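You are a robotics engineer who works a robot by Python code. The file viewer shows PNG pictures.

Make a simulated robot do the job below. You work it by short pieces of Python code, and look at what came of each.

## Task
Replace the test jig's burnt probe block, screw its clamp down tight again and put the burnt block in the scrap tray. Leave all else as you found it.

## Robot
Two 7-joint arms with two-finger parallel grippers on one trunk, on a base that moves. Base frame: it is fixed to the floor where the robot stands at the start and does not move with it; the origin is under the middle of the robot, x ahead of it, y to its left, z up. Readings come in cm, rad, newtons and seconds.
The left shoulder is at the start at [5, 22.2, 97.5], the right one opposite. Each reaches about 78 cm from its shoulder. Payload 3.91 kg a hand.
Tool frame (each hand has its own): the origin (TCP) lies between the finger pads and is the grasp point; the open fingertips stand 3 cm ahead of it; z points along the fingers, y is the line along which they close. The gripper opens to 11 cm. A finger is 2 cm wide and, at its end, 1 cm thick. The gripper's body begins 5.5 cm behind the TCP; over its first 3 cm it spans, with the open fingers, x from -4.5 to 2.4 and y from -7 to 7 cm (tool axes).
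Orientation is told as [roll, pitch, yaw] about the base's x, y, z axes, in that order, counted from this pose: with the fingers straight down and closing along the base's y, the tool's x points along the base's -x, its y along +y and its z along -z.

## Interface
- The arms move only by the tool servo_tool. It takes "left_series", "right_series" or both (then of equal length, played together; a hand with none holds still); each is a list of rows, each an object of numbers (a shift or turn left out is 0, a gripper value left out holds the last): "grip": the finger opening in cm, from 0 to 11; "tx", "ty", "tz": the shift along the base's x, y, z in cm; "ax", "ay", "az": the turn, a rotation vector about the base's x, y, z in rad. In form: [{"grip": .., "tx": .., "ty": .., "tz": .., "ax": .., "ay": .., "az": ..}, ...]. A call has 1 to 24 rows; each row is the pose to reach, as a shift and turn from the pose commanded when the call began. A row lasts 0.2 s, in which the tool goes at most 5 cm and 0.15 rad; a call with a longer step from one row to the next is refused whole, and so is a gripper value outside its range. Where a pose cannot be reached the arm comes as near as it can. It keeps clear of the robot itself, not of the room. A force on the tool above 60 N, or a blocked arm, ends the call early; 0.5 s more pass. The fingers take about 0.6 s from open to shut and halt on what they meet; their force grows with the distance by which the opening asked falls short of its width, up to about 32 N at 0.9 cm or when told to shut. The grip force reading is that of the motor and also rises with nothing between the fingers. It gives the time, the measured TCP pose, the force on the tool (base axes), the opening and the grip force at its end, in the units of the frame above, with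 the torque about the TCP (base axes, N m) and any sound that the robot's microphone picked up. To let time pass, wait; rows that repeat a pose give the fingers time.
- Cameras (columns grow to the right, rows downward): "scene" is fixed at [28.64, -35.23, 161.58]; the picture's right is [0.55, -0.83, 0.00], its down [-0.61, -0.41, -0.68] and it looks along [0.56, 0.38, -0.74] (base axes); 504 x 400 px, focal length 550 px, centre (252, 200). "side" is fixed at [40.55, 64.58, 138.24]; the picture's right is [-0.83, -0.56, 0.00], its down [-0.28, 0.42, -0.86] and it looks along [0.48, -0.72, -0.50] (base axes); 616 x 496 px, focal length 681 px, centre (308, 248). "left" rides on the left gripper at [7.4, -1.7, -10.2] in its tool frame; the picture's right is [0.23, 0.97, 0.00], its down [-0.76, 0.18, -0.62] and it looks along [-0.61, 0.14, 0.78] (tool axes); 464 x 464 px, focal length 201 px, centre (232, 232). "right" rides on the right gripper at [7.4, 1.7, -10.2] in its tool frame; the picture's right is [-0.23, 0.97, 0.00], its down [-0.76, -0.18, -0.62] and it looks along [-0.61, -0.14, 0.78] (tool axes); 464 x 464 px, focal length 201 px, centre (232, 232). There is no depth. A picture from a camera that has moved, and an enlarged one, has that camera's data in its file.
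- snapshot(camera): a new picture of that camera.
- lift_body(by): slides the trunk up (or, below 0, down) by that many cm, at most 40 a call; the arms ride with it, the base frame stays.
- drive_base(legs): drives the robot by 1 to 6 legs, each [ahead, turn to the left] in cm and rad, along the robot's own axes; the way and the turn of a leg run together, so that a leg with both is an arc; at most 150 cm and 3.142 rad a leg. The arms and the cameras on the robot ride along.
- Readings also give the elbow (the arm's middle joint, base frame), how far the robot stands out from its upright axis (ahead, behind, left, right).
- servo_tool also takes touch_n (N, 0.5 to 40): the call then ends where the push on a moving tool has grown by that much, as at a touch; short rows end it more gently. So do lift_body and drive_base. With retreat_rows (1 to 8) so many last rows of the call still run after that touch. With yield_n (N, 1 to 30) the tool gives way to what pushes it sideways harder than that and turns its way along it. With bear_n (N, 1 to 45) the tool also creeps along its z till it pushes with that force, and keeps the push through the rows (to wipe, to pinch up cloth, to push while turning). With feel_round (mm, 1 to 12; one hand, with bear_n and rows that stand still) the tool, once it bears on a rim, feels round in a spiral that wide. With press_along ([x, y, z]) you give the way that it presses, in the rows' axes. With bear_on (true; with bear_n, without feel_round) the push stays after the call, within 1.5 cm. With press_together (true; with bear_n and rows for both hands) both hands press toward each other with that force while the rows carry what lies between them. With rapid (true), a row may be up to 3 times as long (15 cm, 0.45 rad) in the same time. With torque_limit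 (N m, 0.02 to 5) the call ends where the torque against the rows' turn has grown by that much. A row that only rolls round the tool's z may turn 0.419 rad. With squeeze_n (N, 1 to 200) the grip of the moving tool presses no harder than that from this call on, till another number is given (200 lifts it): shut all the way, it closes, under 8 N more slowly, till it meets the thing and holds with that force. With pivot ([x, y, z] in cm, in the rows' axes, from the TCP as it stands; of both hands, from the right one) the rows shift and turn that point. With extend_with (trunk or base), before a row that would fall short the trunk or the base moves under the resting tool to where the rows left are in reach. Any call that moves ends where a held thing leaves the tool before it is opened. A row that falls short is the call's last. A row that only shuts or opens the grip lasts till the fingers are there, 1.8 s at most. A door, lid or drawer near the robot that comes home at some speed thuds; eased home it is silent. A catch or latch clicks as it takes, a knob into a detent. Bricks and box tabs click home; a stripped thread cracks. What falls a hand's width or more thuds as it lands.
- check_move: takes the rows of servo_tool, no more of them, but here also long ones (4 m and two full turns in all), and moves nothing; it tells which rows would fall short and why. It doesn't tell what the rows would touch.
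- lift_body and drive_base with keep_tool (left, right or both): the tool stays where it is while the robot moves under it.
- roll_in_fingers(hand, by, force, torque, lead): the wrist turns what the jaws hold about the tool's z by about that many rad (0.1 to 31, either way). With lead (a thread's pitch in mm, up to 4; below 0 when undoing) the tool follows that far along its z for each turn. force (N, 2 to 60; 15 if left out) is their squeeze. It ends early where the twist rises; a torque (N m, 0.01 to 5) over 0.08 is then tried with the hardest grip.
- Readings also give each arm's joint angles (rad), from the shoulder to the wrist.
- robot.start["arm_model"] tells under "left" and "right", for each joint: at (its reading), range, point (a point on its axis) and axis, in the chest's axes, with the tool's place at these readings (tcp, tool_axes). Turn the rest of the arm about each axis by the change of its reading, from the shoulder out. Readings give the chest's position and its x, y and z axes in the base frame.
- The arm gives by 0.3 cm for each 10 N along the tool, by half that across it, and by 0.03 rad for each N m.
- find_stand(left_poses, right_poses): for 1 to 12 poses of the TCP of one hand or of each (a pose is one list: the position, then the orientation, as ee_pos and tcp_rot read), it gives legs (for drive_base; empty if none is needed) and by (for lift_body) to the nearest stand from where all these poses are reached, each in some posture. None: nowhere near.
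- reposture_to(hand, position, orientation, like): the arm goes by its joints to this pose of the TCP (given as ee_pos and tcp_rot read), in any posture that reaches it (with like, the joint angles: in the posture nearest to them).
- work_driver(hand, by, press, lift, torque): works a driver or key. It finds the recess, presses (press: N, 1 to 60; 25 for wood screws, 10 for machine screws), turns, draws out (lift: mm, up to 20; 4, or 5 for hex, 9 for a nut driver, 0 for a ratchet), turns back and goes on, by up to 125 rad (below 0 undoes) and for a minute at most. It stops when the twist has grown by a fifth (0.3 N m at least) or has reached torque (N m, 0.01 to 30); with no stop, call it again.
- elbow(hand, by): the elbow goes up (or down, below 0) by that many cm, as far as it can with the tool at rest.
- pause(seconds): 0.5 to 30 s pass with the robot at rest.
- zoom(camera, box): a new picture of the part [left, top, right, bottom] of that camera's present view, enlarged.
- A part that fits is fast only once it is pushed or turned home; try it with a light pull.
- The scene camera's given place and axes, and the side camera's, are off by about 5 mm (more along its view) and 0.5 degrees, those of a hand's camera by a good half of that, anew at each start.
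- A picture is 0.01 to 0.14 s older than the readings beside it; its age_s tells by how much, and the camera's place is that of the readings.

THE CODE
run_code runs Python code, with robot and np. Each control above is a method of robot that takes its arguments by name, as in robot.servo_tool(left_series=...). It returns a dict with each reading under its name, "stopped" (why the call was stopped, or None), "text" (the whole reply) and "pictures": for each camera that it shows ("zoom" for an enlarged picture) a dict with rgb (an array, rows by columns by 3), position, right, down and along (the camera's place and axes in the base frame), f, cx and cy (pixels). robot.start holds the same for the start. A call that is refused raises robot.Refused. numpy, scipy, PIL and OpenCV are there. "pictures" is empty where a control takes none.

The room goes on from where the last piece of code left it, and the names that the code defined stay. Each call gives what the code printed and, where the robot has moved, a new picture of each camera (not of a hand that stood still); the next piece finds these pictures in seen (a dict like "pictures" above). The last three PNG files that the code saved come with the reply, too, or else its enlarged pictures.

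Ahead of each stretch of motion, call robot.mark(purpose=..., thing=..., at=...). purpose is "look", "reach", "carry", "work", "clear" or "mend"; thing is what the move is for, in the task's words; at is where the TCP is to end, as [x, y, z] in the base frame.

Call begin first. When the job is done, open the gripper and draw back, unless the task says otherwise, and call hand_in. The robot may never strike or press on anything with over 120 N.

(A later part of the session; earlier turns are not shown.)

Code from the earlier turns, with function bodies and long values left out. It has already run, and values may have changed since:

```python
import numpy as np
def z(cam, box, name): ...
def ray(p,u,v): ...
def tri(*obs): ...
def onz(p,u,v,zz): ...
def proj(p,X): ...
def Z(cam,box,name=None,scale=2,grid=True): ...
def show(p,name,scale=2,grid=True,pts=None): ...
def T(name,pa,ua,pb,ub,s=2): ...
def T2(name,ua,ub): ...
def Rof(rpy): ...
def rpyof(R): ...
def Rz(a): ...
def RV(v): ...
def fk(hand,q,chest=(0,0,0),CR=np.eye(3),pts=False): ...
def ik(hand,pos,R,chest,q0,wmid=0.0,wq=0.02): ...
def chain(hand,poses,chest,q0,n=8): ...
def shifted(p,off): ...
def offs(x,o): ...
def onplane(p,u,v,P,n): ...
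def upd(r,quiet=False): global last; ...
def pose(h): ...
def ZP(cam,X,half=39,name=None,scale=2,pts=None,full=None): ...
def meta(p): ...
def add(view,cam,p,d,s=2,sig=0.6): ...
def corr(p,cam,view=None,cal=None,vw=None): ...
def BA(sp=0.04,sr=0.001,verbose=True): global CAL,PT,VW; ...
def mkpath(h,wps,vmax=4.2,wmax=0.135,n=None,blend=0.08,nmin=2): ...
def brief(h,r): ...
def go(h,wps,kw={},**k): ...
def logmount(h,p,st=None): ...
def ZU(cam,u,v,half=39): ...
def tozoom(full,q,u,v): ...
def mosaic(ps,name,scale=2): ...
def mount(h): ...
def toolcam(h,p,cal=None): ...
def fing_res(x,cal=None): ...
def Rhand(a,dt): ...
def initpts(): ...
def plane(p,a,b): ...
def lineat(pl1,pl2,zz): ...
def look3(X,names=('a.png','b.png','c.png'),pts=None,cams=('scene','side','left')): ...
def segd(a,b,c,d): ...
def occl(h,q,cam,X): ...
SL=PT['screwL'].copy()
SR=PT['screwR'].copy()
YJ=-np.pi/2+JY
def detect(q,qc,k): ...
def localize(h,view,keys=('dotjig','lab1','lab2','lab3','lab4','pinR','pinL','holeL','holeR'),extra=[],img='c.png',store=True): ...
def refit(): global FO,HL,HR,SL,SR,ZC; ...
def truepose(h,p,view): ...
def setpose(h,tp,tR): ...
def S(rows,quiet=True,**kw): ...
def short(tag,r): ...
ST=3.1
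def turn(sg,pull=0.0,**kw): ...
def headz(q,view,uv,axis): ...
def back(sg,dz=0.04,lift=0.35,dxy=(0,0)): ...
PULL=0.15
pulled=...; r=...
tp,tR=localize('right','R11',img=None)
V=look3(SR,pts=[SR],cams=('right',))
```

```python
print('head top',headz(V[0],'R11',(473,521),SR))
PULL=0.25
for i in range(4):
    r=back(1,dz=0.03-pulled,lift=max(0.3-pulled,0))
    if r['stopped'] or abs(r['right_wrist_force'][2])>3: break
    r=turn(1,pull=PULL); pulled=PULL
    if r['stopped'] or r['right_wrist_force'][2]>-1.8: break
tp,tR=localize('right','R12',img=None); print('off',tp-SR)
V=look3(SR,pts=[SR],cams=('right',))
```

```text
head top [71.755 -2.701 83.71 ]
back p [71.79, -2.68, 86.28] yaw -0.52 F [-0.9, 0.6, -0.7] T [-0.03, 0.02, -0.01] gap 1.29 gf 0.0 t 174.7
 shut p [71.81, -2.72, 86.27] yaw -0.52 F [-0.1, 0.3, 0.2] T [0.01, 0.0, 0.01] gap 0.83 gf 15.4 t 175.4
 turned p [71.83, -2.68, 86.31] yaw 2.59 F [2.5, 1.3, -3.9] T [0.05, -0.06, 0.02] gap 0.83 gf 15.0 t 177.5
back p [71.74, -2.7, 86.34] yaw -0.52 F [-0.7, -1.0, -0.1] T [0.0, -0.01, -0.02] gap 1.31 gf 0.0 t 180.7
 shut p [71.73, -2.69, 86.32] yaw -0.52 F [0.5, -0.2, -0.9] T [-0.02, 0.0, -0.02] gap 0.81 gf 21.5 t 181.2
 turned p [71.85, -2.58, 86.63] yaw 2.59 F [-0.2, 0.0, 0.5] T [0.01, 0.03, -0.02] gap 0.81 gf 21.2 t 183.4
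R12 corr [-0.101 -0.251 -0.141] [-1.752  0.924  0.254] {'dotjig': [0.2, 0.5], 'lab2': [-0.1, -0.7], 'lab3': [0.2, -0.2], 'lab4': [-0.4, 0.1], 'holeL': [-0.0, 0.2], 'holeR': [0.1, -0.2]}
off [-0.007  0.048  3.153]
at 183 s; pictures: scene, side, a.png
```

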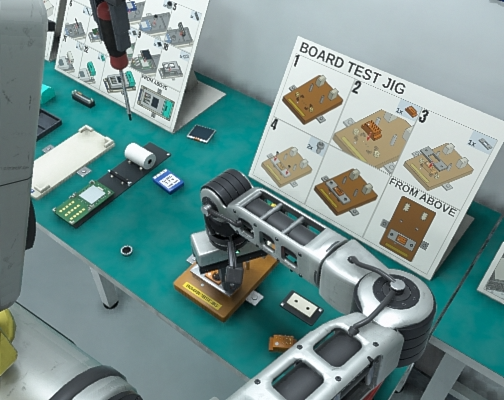

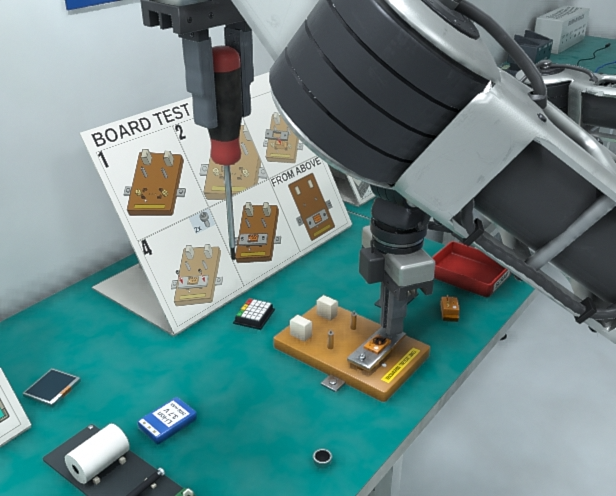

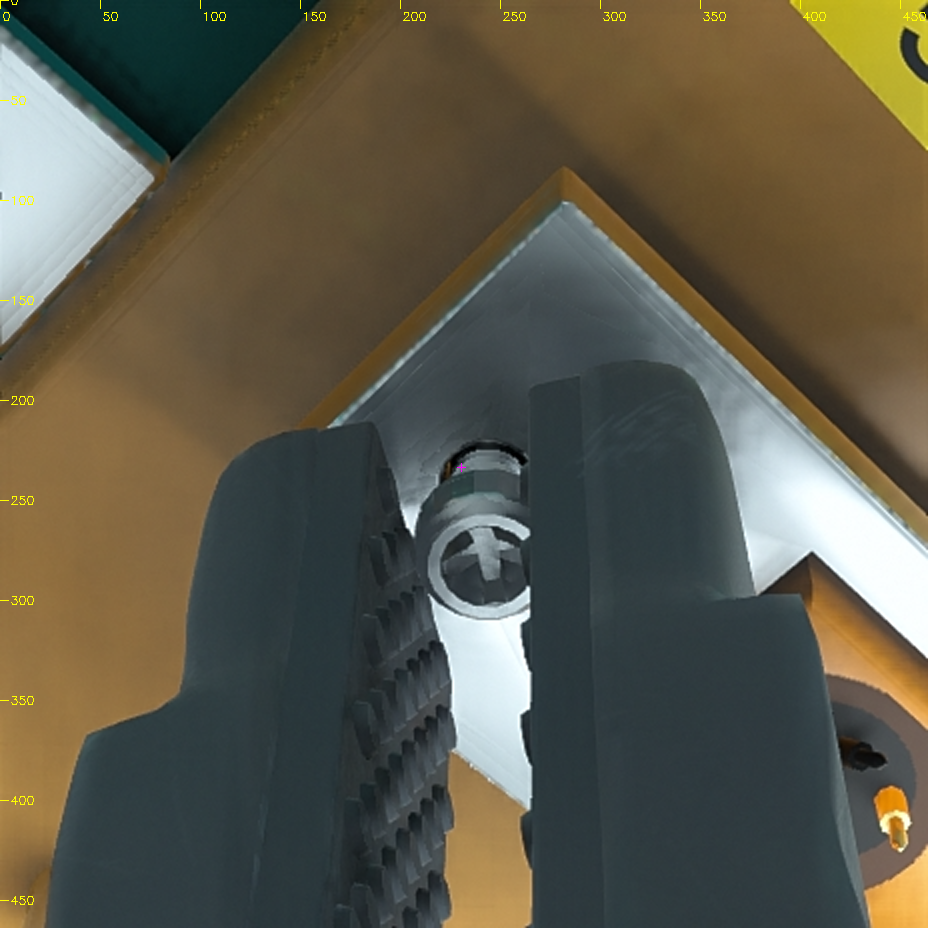

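```python
print('head top',headz(V[0],'R12',(486,566),SR)-tp)
setpose('right',tp,tR); RR5=Rof([0,0,YJ+0.5])
hov=np.array([HR[0],HR[1],85.55])
robot.mark(purpose='carry',thing='right clamp screw',at=[HR[0],HR[1],84.3])
r=go('right',[(tp+[0,0,2.2],tR,None),(hov+[-0.3,0.8,2.0],Rof([0,0,YJ+0.6]),None),(hov,RR5,None)],vmax=2.0,wmax=0.14,blend=0.04)
tp,tR=localize('right','R13',img=None); print('off',tp-HR,rpyof(tR))
V=look3(HR+[0,0,0.7],pts=[HR],cams=('side','right'))
```

```text
head top [-0.011 -0.027 -2.531]
right pos [76.36, -15.32, 85.63] rot [-0.008, -0.001, -1.144] F [0.9, 0.1, -0.4] T [0.01, 0.03, 0.01] gap 0.81 gf 21.3 q [1.428, 0.642, -1.625, 1.66, -1.695, 1.449, -0.97] | stopped: None t 187.6
   >> right joints allow a turn about the tool's z of: [4.014, -1.92]
R13 corr [-0.118  0.082 -0.033] [ 0.741  0.828 -0.203] {'holeL': [-0.1, -0.2]}
off [-0.058  0.007  4.463] [-0.007  0.003 -1.145]
at 188 s; pictures: scene, right, side, a.png, b.png
```

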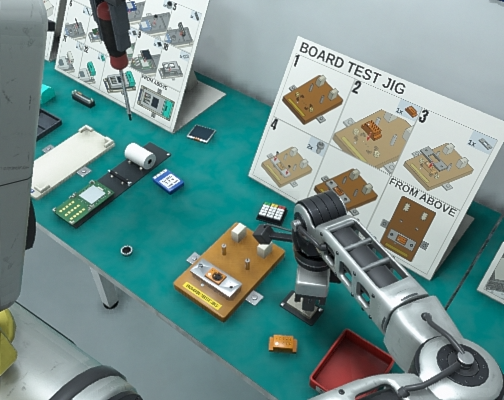

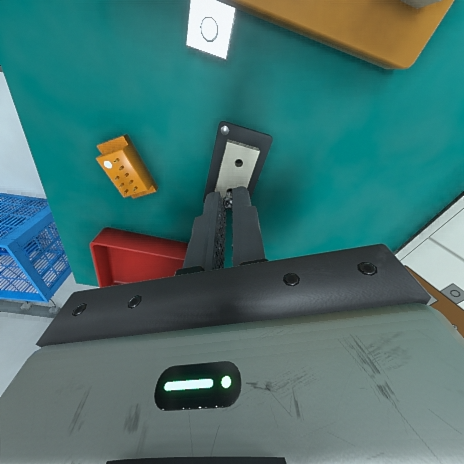

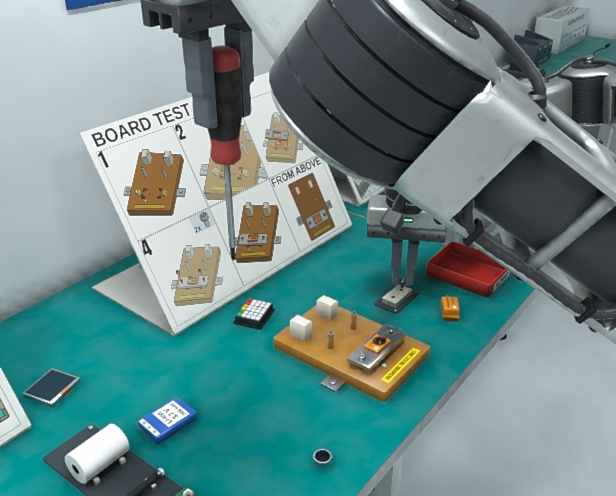

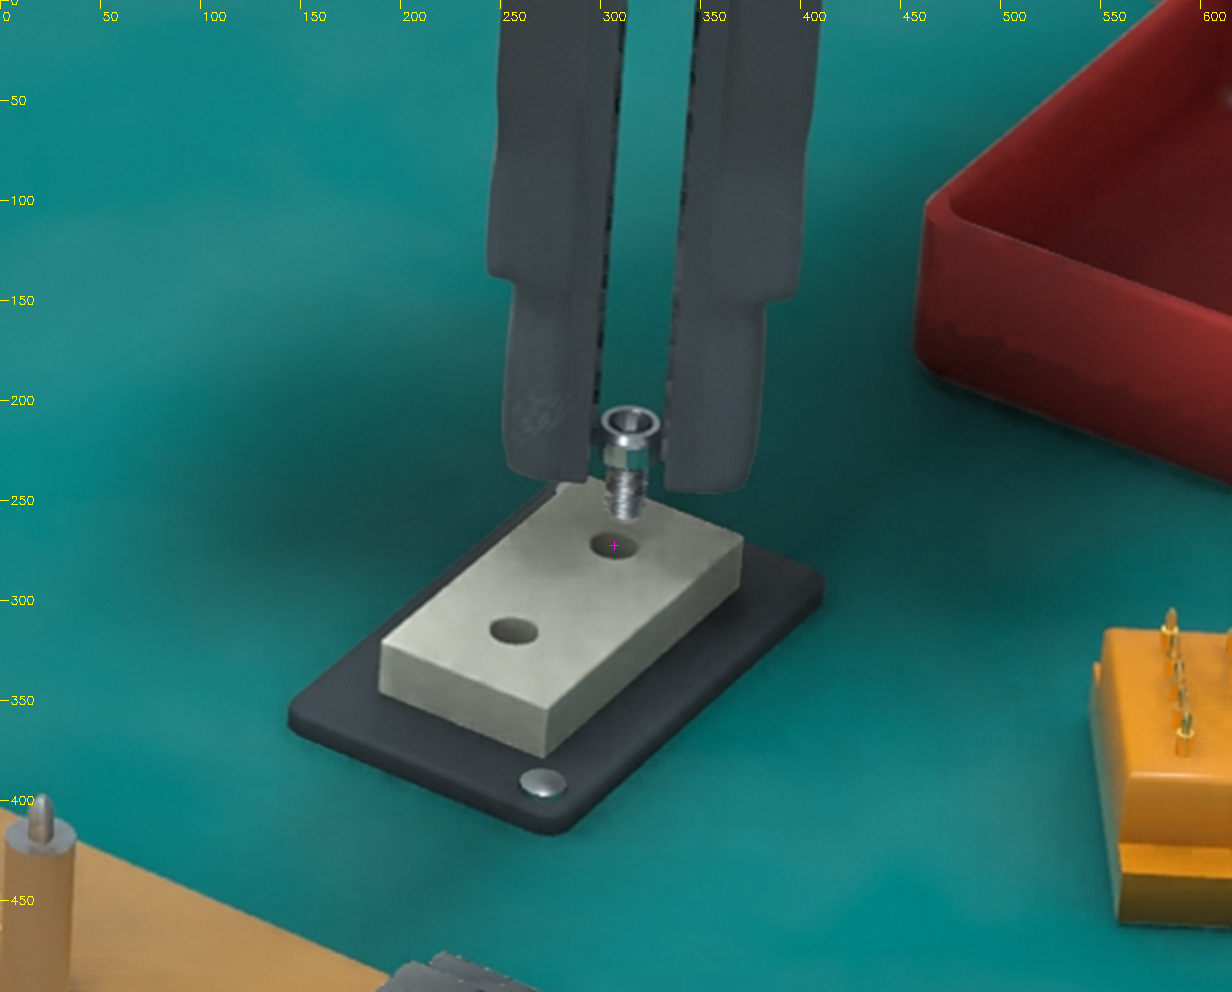

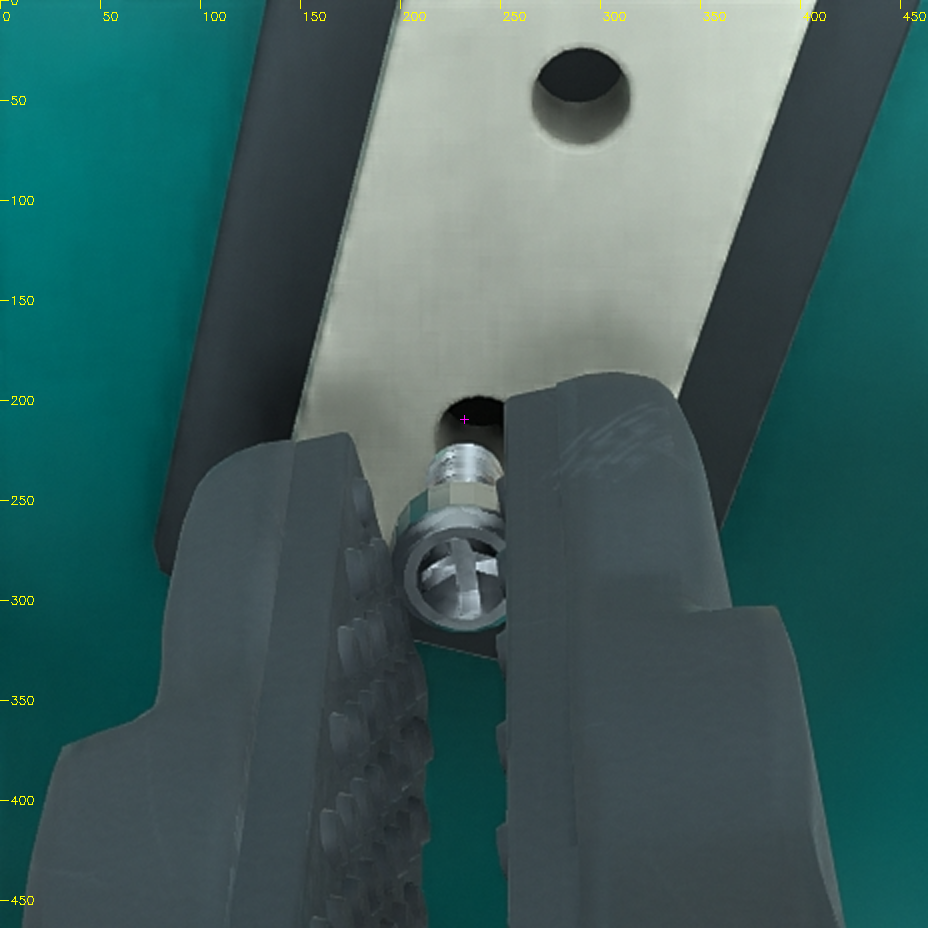

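```python
tp,tR=localize('right','R13',keys=('holeL','nb_dot')); print('off',tp-HR,rpyof(tR))
a=corr(V[0],'side'); b=corr(V[1],'right','R13')
hd,e=tri((a,630.5/2,421/2),(b,462/2,578/2)); print('head',hd-HR,e,tR.T@(hd-tp))
tt,e=tri((a,625/2,512/2),(b,465/2,473/2)); print('tip',tt-HR,e,tR.T@(tt-tp))
print('tip from tool',tp+tR@np.array([0,0,3.9])-HR)
print('hole bottom',headz(V[1],'R13',(578,55),HL)-HL)
```

```text
R13 corr [-0.116  0.075 -0.06 ] [ 0.791  0.542 -0.68 ] {'holeL': [-0.2, -0.0], 'nb_dot': [0.1, -0.2]}
off [-0.063 -0.003  4.437] [-0.007  0.002 -1.145]
head [-0.089  0.01   1.892] [0.004, 0.004] [0.017 0.    2.545]
tip [-0.1   -0.003  0.533] [0.007, 0.007] [ 0.006 -0.006  3.904]
tip from tool [-0.092 -0.006  0.537]
hole bottom [-0.001 -0.    -0.755]
at 188 s; pictures: c.png
```

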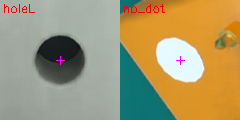

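```python
STIP=np.array([0.005,-0.005,3.9])
def insert(hole,depth,keys,view,tol=0.05):
    global tp,tR
    for i,hz in enumerate((0.25,0.12)):
        d=hole-(tp+tR@STIP)
        if np.hypot(d[0],d[1])<tol*0.7: break
        S([{'tx':d[0],'ty':d[1],'tz':min(d[2]+hz,0)}])
        tp,tR=localize('right',view+'abc'[i],keys=keys,img=None,store=False); d=hole-(tp+tR@STIP); print('to go',d)
        if np.hypot(d[0],d[1])<tol: break
    d=hole-(tp+tR@STIP)
    if np.hypot(d[0],d[1])>0.08: print('not aligned'); return None
    dz=d[2]-depth
    r=S([{'tx':d[0]*.5,'ty':d[1]*.5,'tz':dz*k/4} for k in range(1,5)],touch_n=4); short('in',r)
    tp,tR=localize('right',view+'d',keys=keys,img=None,store=False); print('tip',tp+tR@STIP-hole); return r
r=insert(HR,0.62,('holeL','nb_dot'),'R14')
V=look3(HR+[0,0,0.5],pts=[HR],cams=('side','right'))
```

```text
R14a corr [-0.069  0.009  0.019] [-0.008  0.443 -0.792] {'holeL': [-0.0, 0.2], 'nb_dot': [-0.1, -0.2]}
to go [-0.084  0.041 -0.347]
R14b corr [-0.092  0.005  0.035] [-0.094  1.128  0.399] {'holeL': [-0.0, -0.2], 'nb_dot': [-0.1, 0.2]}
to go [ 0.027  0.027 -0.093]
in p [76.42, -15.23, 84.22] yaw 0.50 F [-1.2, -0.1, 1.2] T [-0.03, 0.01, 0.0] gap 0.81 gf 20.8 t 189.9
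R14d corr [-0.147 -0.069 -0.013] [-0.436  0.834  0.002] {'holeL': [-0.3, -0.0], 'nb_dot': [0.1, 0.1]}
tip [-0.039 -0.051 -0.686]
at 190 s; pictures: scene, right, side, a.png, b.png
```

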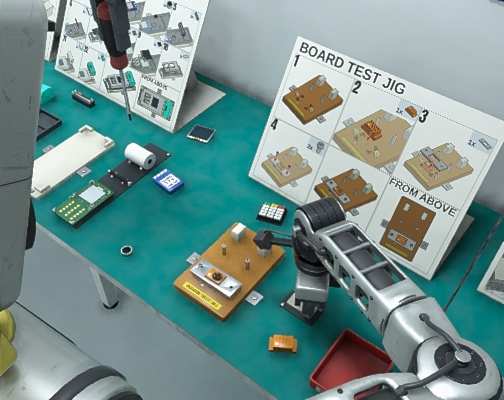

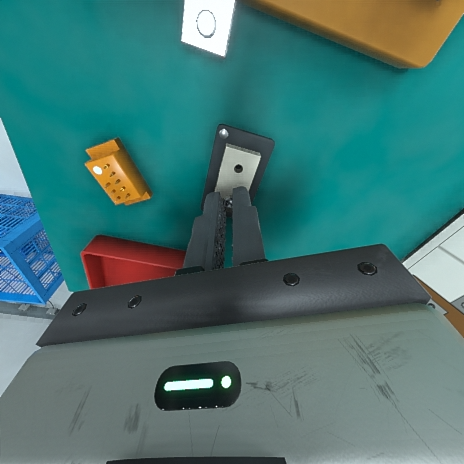

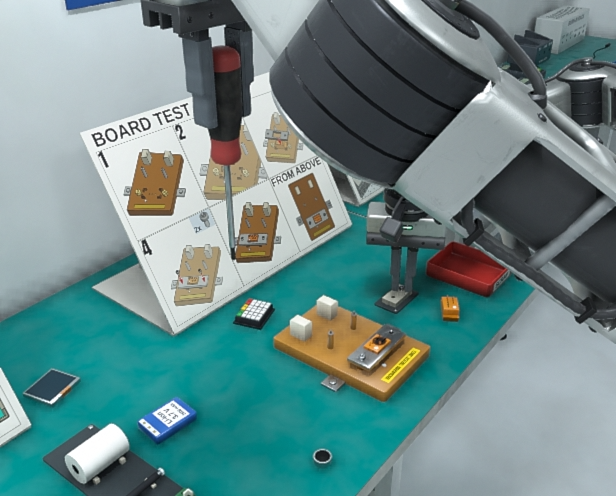

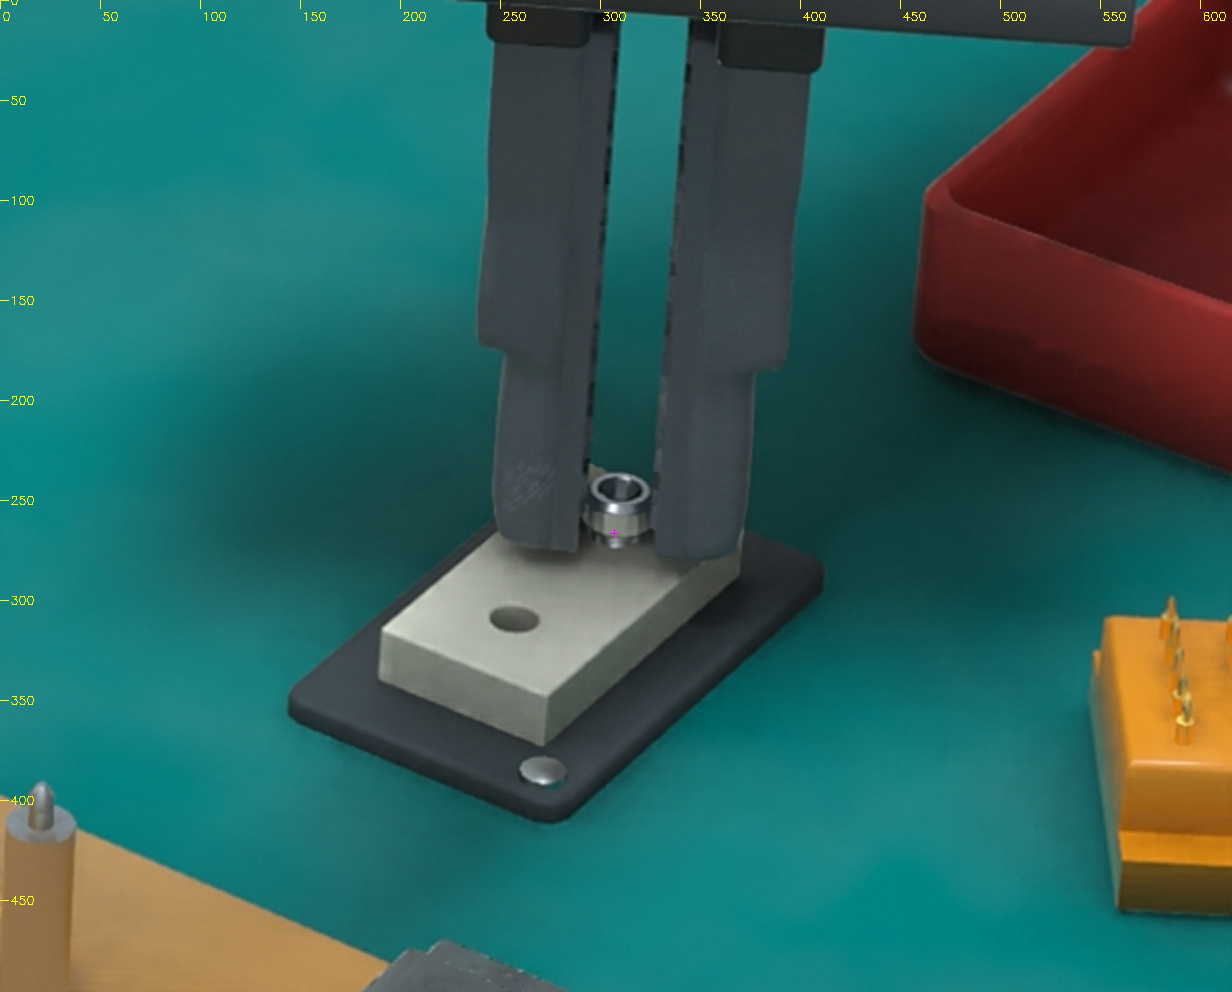

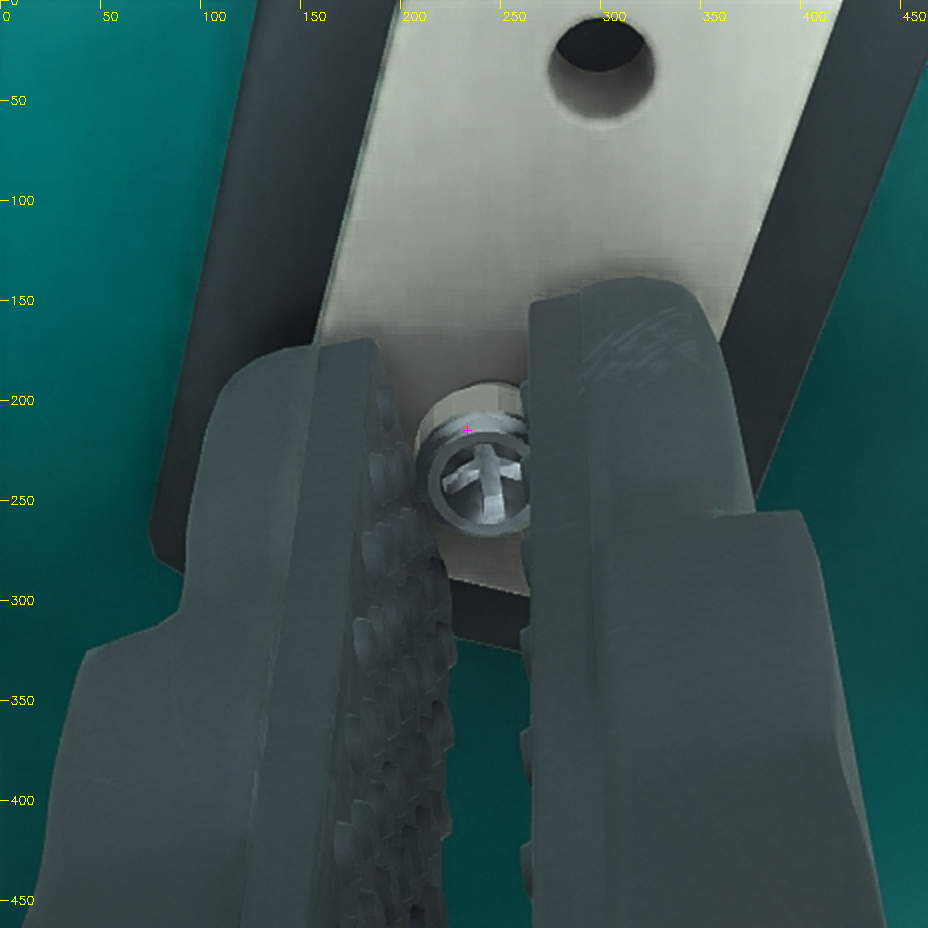

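```python
robot.mark(purpose='clear',thing='right clamp screw',at=[HR[0],HR[1],88])
S([{'grip':1.4}])
setpose('right',tp,tR); Rs=Rof([0,0,YJ-0.5]); hov=np.array([SL[0],SL[1],87.4])
robot.mark(purpose='reach',thing='left clamp screw',at=[SL[0],SL[1],86.12])
r=go('right',[(tp+[0,0,4.8],tR,None),(hov+[0,-0.5,2.0],Rs,None),(hov,Rs,None)],vmax=3.0,blend=0.1)
tp,tR=localize('right','R15'); print('off',tp-SL,rpyof(tR))
V=look3(SL,pts=[SL],cams=('side','right'))
```

```text
right pos [72.19, 4.22, 87.61] rot [0.004, -0.005, -2.141] F [0.7, -0.2, -0.9] T [-0.01, 0.0, 0.01] gap 1.42 gf 0.1 q [1.445, 0.103, -1.6, 1.482, -1.693, 1.522, 0.38] | stopped: None t 193.3
   >> right joints allow a turn about the tool's z of: [2.618, -3.316]
R15 corr [ 0.135 -0.06  -0.068] [ 0.384 -0.854  0.248] {'pinR': [-0.4, -0.5], 'pinL': [0.5, 0.3]}
off [ 0.115 -0.009  4.231] [ 0.003 -0.004 -2.141]
at 193 s; pictures: scene, right, side, c.png, a.png, b.png
```

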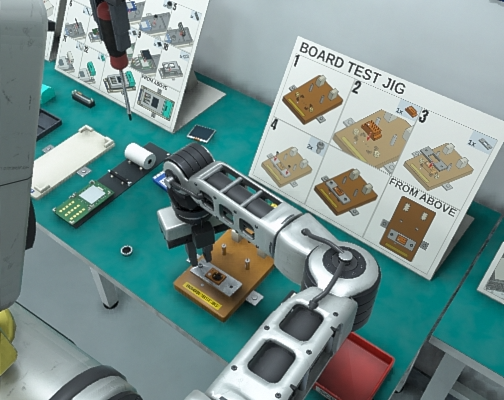

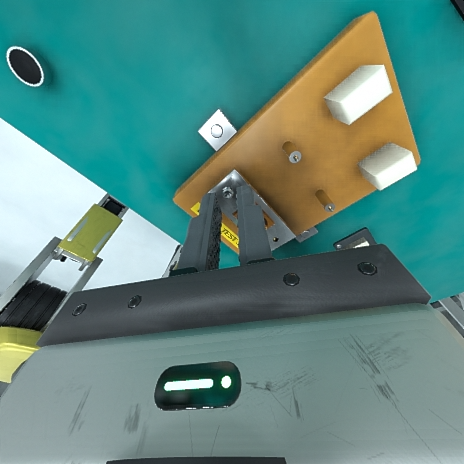

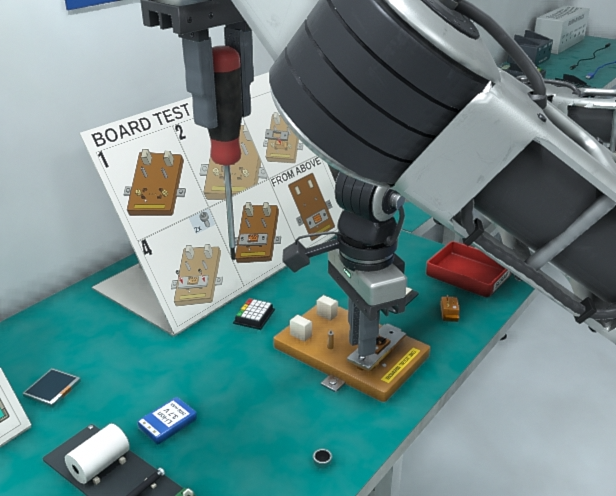

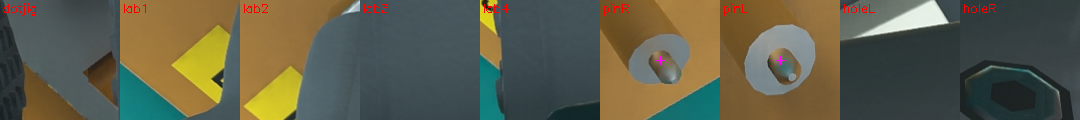

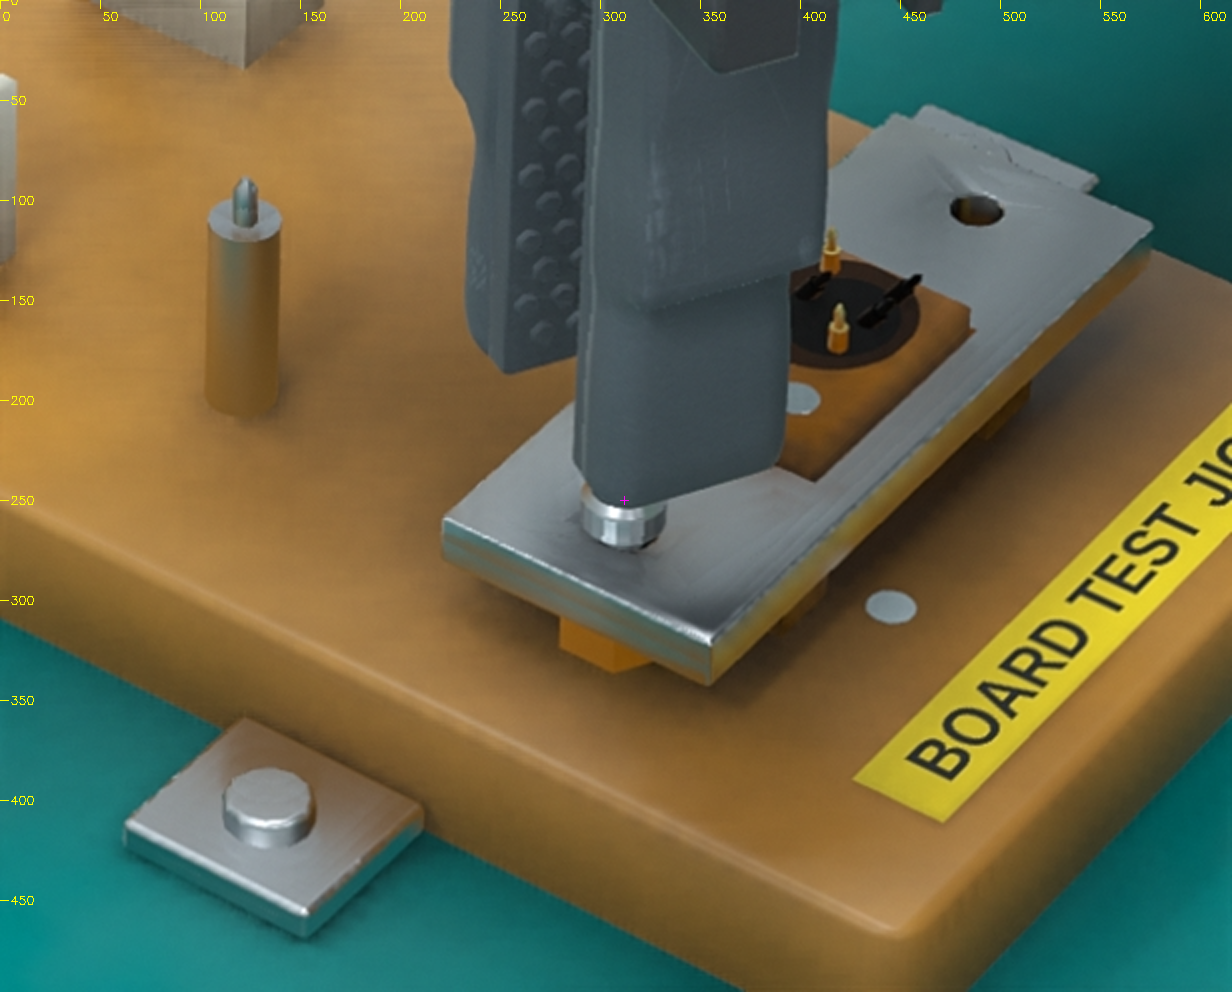

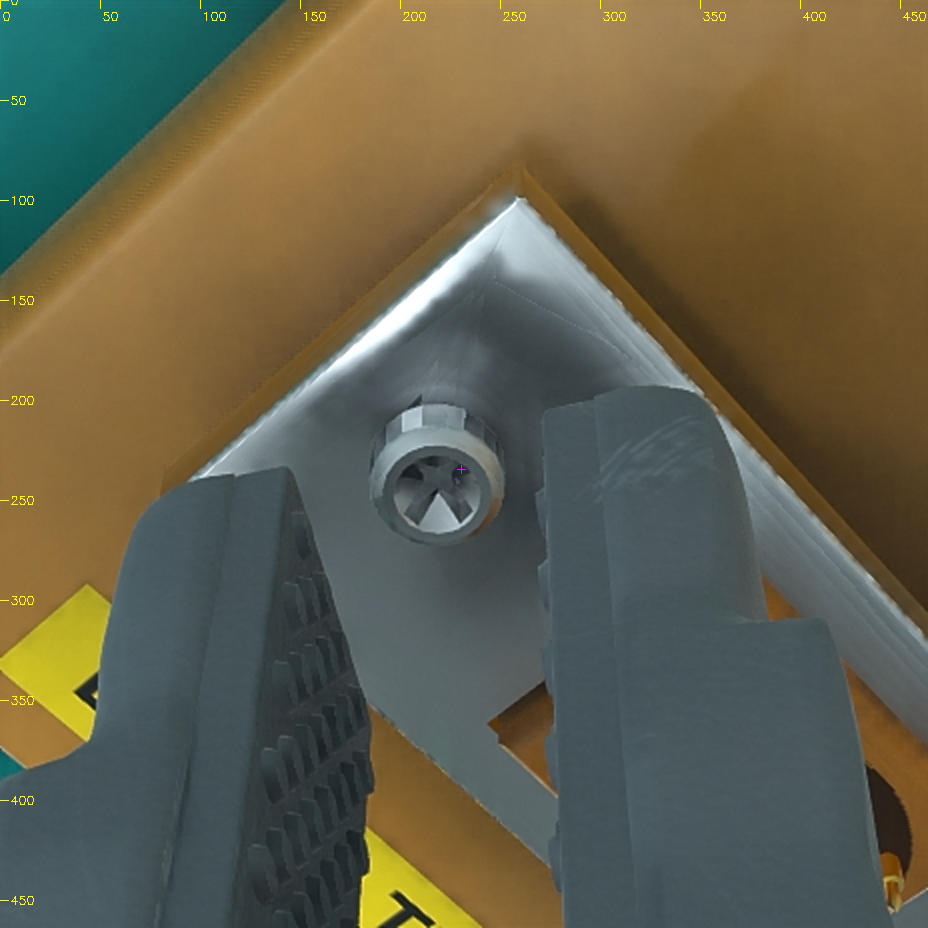

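```python
tp,tR=localize('right','R15',extra=[(V[1],'lab2',np.array([87/2,584/2]))],img=None); print('off',tp-SL,'head',headz(V[1],'R15',(438,495),SL))
setpose('right',tp,tR)
r=go('right',[([SL[0]+0.02,SL[1]+0.02,86.13],Rs,None)],n=3)
tp,tR=localize('right','R16',img=None); print('off',tp-SL)
if abs(r['right_wrist_force'][2])<2 and np.linalg.norm((tp-SL)[:2])<0.13:
    robot.mark(purpose='work',thing='left clamp screw',at=[SL[0],SL[1],86.5])
    pulled=0; off=(tp-SL)[:2]
    for i in range(8):
        if i:
            r=back(1,dz=0.035-pulled,lift=max(0.35-pulled,0),dxy=-0.6*off if i==1 else (0,0))
            if r['stopped'] or abs(r['right_wrist_force'][2])>3: break
        pulled=0.25 if i>=4 else 0
        r=turn(1,pull=pulled)
        if r['stopped'] or (pulled and np.linalg.norm(r['right_wrist_force'])<1.8): break
tp,tR=localize('right','R17',keys=('dotjig','lab1','lab2','lab3','lab4','pinR','pinL','holeL','nb_dot'),img=None); print('off',tp-SL)
V=look3(SL,pts=[SL],cams=('right',))
```

```text
R15 corr [ 0.136 -0.06  -0.068] [ 0.402 -0.599  0.521] {'pinR': [-0.4, -0.5], 'pinL': [0.5, 0.2], 'lab2': [0.0, 0.2]}
off [ 0.114 -0.018  4.23 ] head [72.243  4.289 83.518]
right pos [72.17, 4.34, 86.06] rot [0.003, -0.004, -2.149] F [0.4, -0.4, -0.6] T [-0.01, 0.01, 0.01] gap 1.42 gf 0.1 q [1.419, 0.103, -1.62, 1.475, -1.716, 1.496, 0.386] | stopped: None t 194.3
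   >> right joints allow a turn about the tool's z of: [2.618, -3.316]
R16 corr [-0.001 -0.015  0.008] [-0.146  0.008 -0.002] {'pinL': [0.0, 0.0]}
off [-0.045  0.044  2.711]
 shut p [72.16, 4.33, 86.07] yaw -0.51 F [-0.6, -0.1, 0.7] T [0.03, 0.03, -0.01] gap 0.78 gf 23.9 t 195.2
 turned p [72.28, 4.4, 86.05] yaw 2.60 F [3.0, -0.6, -0.2] T [-0.01, -0.07, 0.04] gap 0.77 gf 23.5 t 197.2
back p [72.23, 4.37, 86.08] yaw -0.50 F [-0.2, -0.7, -0.1] T [-0.03, 0.02, 0.02] gap 1.27 gf 0.0 t 200.1
 shut p [72.25, 4.35, 86.02] yaw -0.50 F [1.0, -0.3, 0.9] T [-0.04, 0.0, -0.02] gap 0.81 gf 21.8 t 200.7
 turned p [72.19, 4.38, 86.19] yaw 2.60 F [1.0, 0.9, 0.4] T [-0.03, -0.01, -0.04] gap 0.8 gf 21.1 t 202.7
back p [72.18, 4.34, 86.05] yaw -0.51 F [0.0, 0.0, -0.2] T [-0.02, 0.02, -0.01] gap 1.29 gf 0.1 t 205.6
 shut p [72.21, 4.21, 86.18] yaw -0.51 F [0.3, 0.1, -0.5] T [0.02, -0.01, -0.03] gap 0.79 gf 20.5 t 206.4
 turned p [72.19, 4.35, 86.21] yaw 2.60 F [0.4, 0.2, 0.0] T [-0.03, -0.01, 0.01] gap 0.79 gf 21.5 t 208.5
back p [72.12, 4.35, 86.08] yaw -0.51 F [0.3, -0.3, -0.6] T [0.02, -0.02, -0.02] gap 1.3 gf 0.1 t 211.2
 shut p [72.17, 4.26, 86.1] yaw -0.51 F [1.3, -1.9, 1.7] T [-0.06, -0.01, 0.0] gap 0.78 gf 20.8 t 212.0
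 turned p [72.19, 4.28, 86.14] yaw 2.60 F [2.8, 0.2, 0.7] T [0.02, -0.09, -0.01] gap 0.78 gf 21.4 t 214.1
back p [72.14, 4.31, 86.07] yaw -0.51 F [-0.2, 0.0, 0.1] T [0.0, -0.01, 0.02] gap 1.28 gf 0.1 t 216.7
 shut p [72.19, 4.28, 86.06] yaw -0.51 F [0.2, -1.0, 1.5] T [-0.03, -0.05, 0.03] gap 0.82 gf 16.6 t 217.3
 turned p [72.2, 4.27, 86.1] yaw 2.60 F [2.4, 1.8, -4.6] T [0.01, -0.03, -0.04] gap 0.81 gf 17.1 t 219.3
back p [72.32, 4.38, 86.21] yaw -0.51 F [0.1, -0.6, 0.3] T [0.03, 0.02, 0.01] gap 1.32 gf 0.0 t 222.6
 shut p [72.32, 4.39, 86.2] yaw -0.50 F [-0.6, -0.2, -0.1] T [0.0, -0.02, 0.01] gap 0.8 gf 22.4 t 223.8
 turned p [72.36, 4.32, 86.47] yaw 2.60 F [0.1, -0.1, -1.1] T [-0.04, -0.01, 0.0] gap 0.8 gf 22.0 t 226.6
R17 corr [-0.038 -0.131 -0.022] [-0.68   0.235 -0.385] {'dotjig': [0.1, 0.2], 'lab1': [0.1, 0.0], 'lab2': [0.1, -0.4], 'lab3': [0.3, -0.2], 'lab4': [-0.3, 0.4], 'pinR': [-0.3, -0.2]}
off [-0.002 -0.012  3.082]
at 227 s; pictures: scene, right, side, a.png
```

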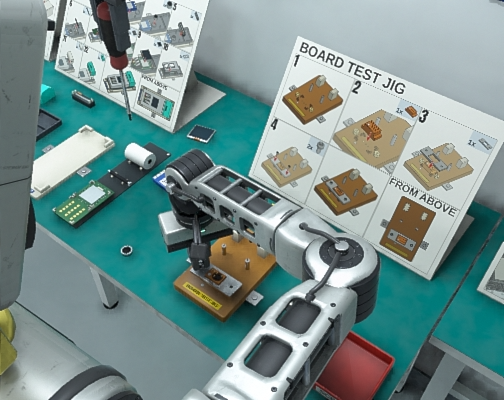

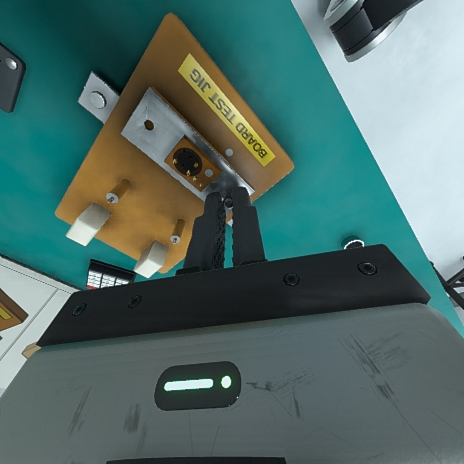

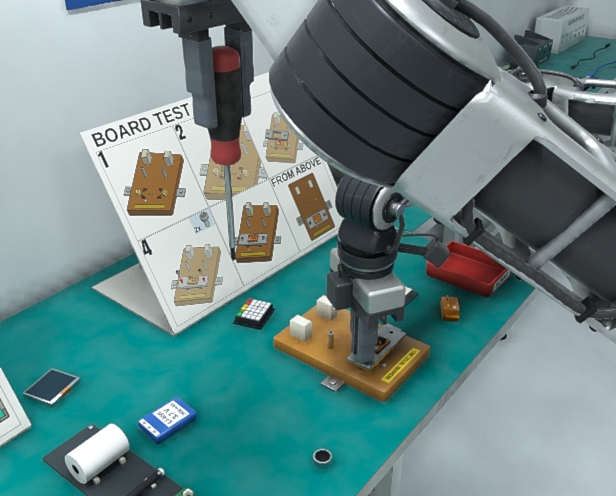

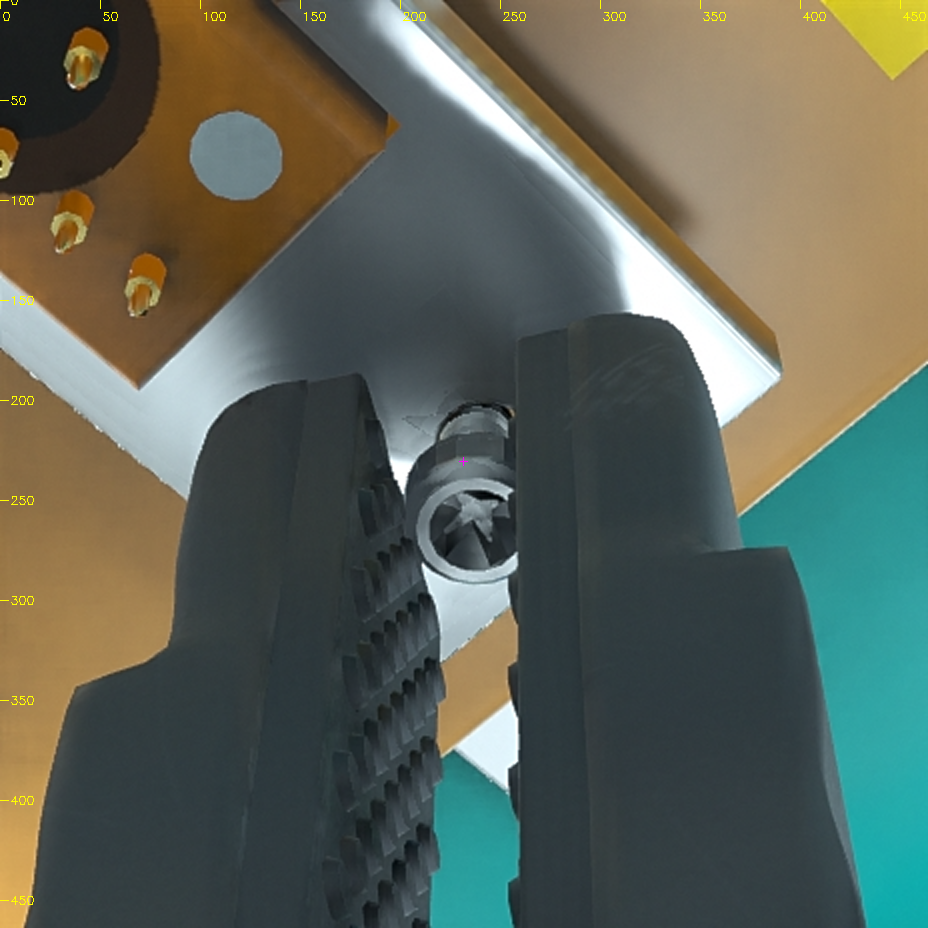

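```python
hz=headz(V[0],'R17',(475,530),SL); print('head top',hz,tR.T@(hz-tp))
setpose('right',tp,tR); RR3=Rof([0,0,YJ+0.4])
hov=np.array([HL[0],HL[1],85.35])
robot.mark(purpose='carry',thing='left clamp screw',at=[HL[0],HL[1],84.25])
r=go('right',[(tp+[0,0,2.8],tR,None),(hov+[-0.2,0.8,2.2],Rof([0,0,YJ+0.5]),None),(hov,RR3,None)],vmax=2.2,wmax=0.14,blend=0.04)
tp,tR=localize('right','R18',keys=('nb_dot','pinR','lab3','lab4'),img='c.png',store=False); print('off',tp-HL,rpyof(tR))
V=look3(HL+[0,0,0.3],pts=[HL],cams=('side','right'))
```

```text
head top [72.247  4.284 83.961] [-0.015 -0.007  2.475]
right pos [76.57, -12.63, 85.26] rot [-0.006, 0.0, -1.246] F [-0.2, -0.9, -0.1] T [-0.04, 0.02, 0.02] gap 0.8 gf 22.7 q [1.477, 0.565, -1.702, 1.627, -1.658, 1.4, -0.824] | stopped: None t 231.0
   >> right joints allow a turn about the tool's z of: [3.84, -2.094]
R18 corr [ 0.     0.006 -0.004] [ 0.072 -0.026 -0.027] {'nb_dot': [0.0, -0.0]}
off [-0.016  0.125  4.279] [-0.006 -0.    -1.246]
at 231 s; pictures: scene, right, side, c.png, a.png, b.png
```

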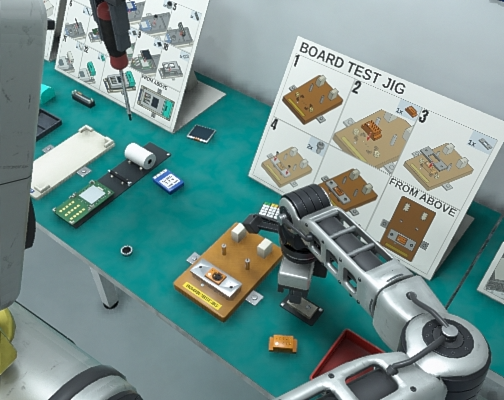

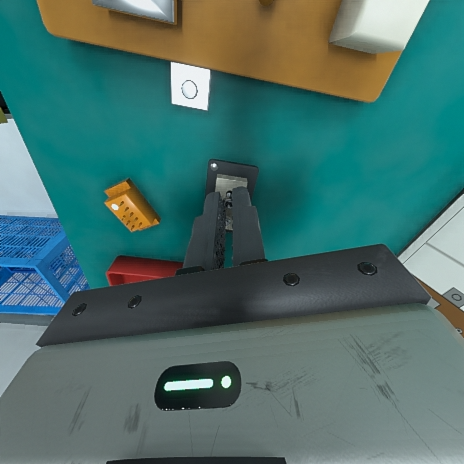

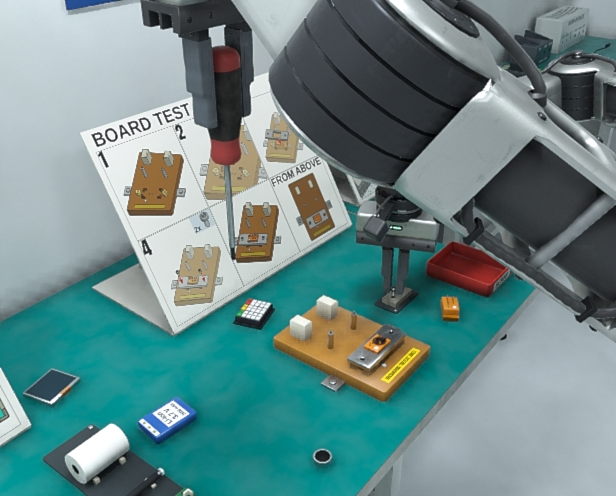

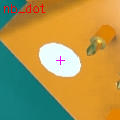

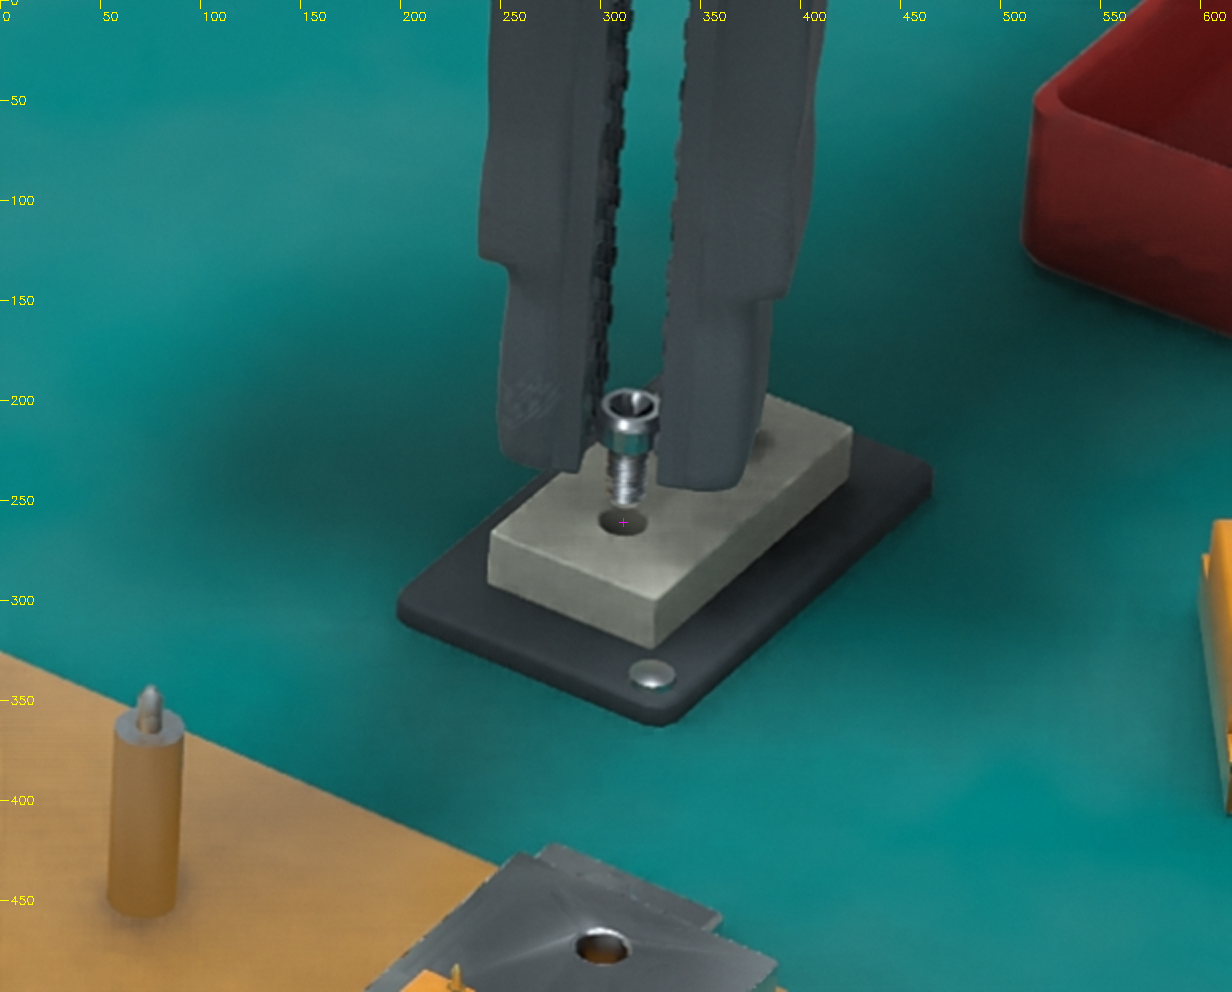

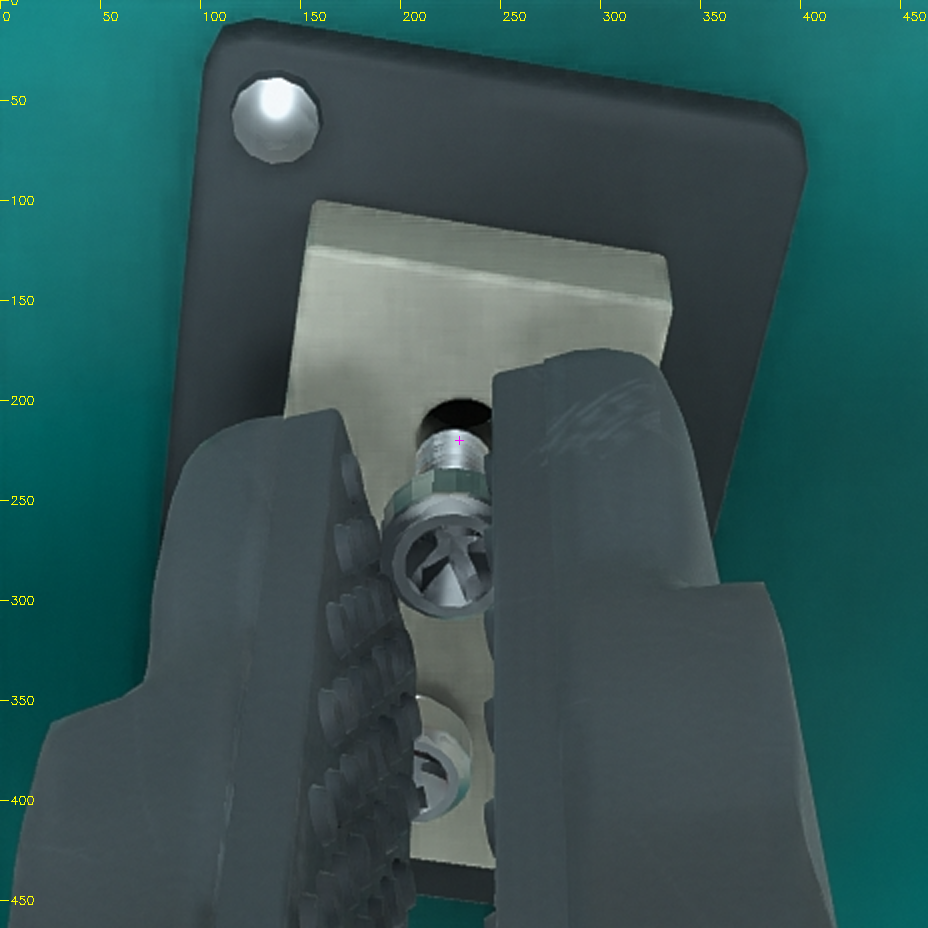

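```python
ex_=[(V[1],'h_NL',np.array([306/2,247/2])),(V[1],'h_FL',np.array([673/2,304/2]))]
tp,tR=localize('right','R18',keys=('nb_dot',),extra=ex_,img=None); print('off',tp-HL,rpyof(tR))
a=corr(V[0],'side'); b=corr(V[1],'right','R18')
hd,e=tri((a,630.5/2,404/2),(b,451/2,567/2)); print('head',hd-HL,e,tR.T@(hd-tp))
tt,e=tri((a,625.5/2,497/2),(b,453/2,460/2)); print('tip',tt-HL,e,tR.T@(tt-tp))
TB=ZU('right',190,88)
STIP=np.array([-0.01,-0.005,3.84]); d=HL-(tp+tR@STIP); print(d)
if np.hypot(d[0],d[1])<0.16:
    r=S([{'tx':d[0],'ty':d[1],'tz':d[2]+0.15}]+[{'tx':d[0],'ty':d[1],'tz':d[2]-x} for x in(0.0,0.2,0.4,0.62)],touch_n=4); short('in',r)
    tp,tR=localize('right','R19',keys=('nb_dot',),img=None,store=False); print('tip',tp+tR@STIP-HL)
V=look3(HL+[0,0,0.3],pts=[HL],cams=('side','right')); show(TB,'c.png')
```

```text
R18 corr [-0.011 -0.016 -0.027] [ 0.002 -0.181 -0.552] {'nb_dot': [0.0, -0.1], 'h_NL': [0.2, -0.2], 'h_FL': [-0.3, 0.3]}
off [-0.028  0.106  4.251] [-0.006 -0.    -1.247]
head [-0.037  0.101  1.813] [0.014, 0.014] [-0.001  0.005  2.437]
tip [-0.048  0.079  0.432] [0.007, 0.007] [-0.017 -0.005  3.818]
[ 0.051 -0.086 -0.411]
in p [76.67, -12.84, 84.33] yaw 0.40 F [-0.2, 0.1, 0.9] T [0.02, 0.0, -0.02] gap 0.8 gf 22.7 t 232.5
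R19 corr [ 0.101 -0.053 -0.018] [-0.287 -0.735  0.725] {'nb_dot': [0.1, 0.1]}
tip [ 0.059  0.003 -0.516]
at 233 s; pictures: scene, right, side, a.png, b.png, c.png
```

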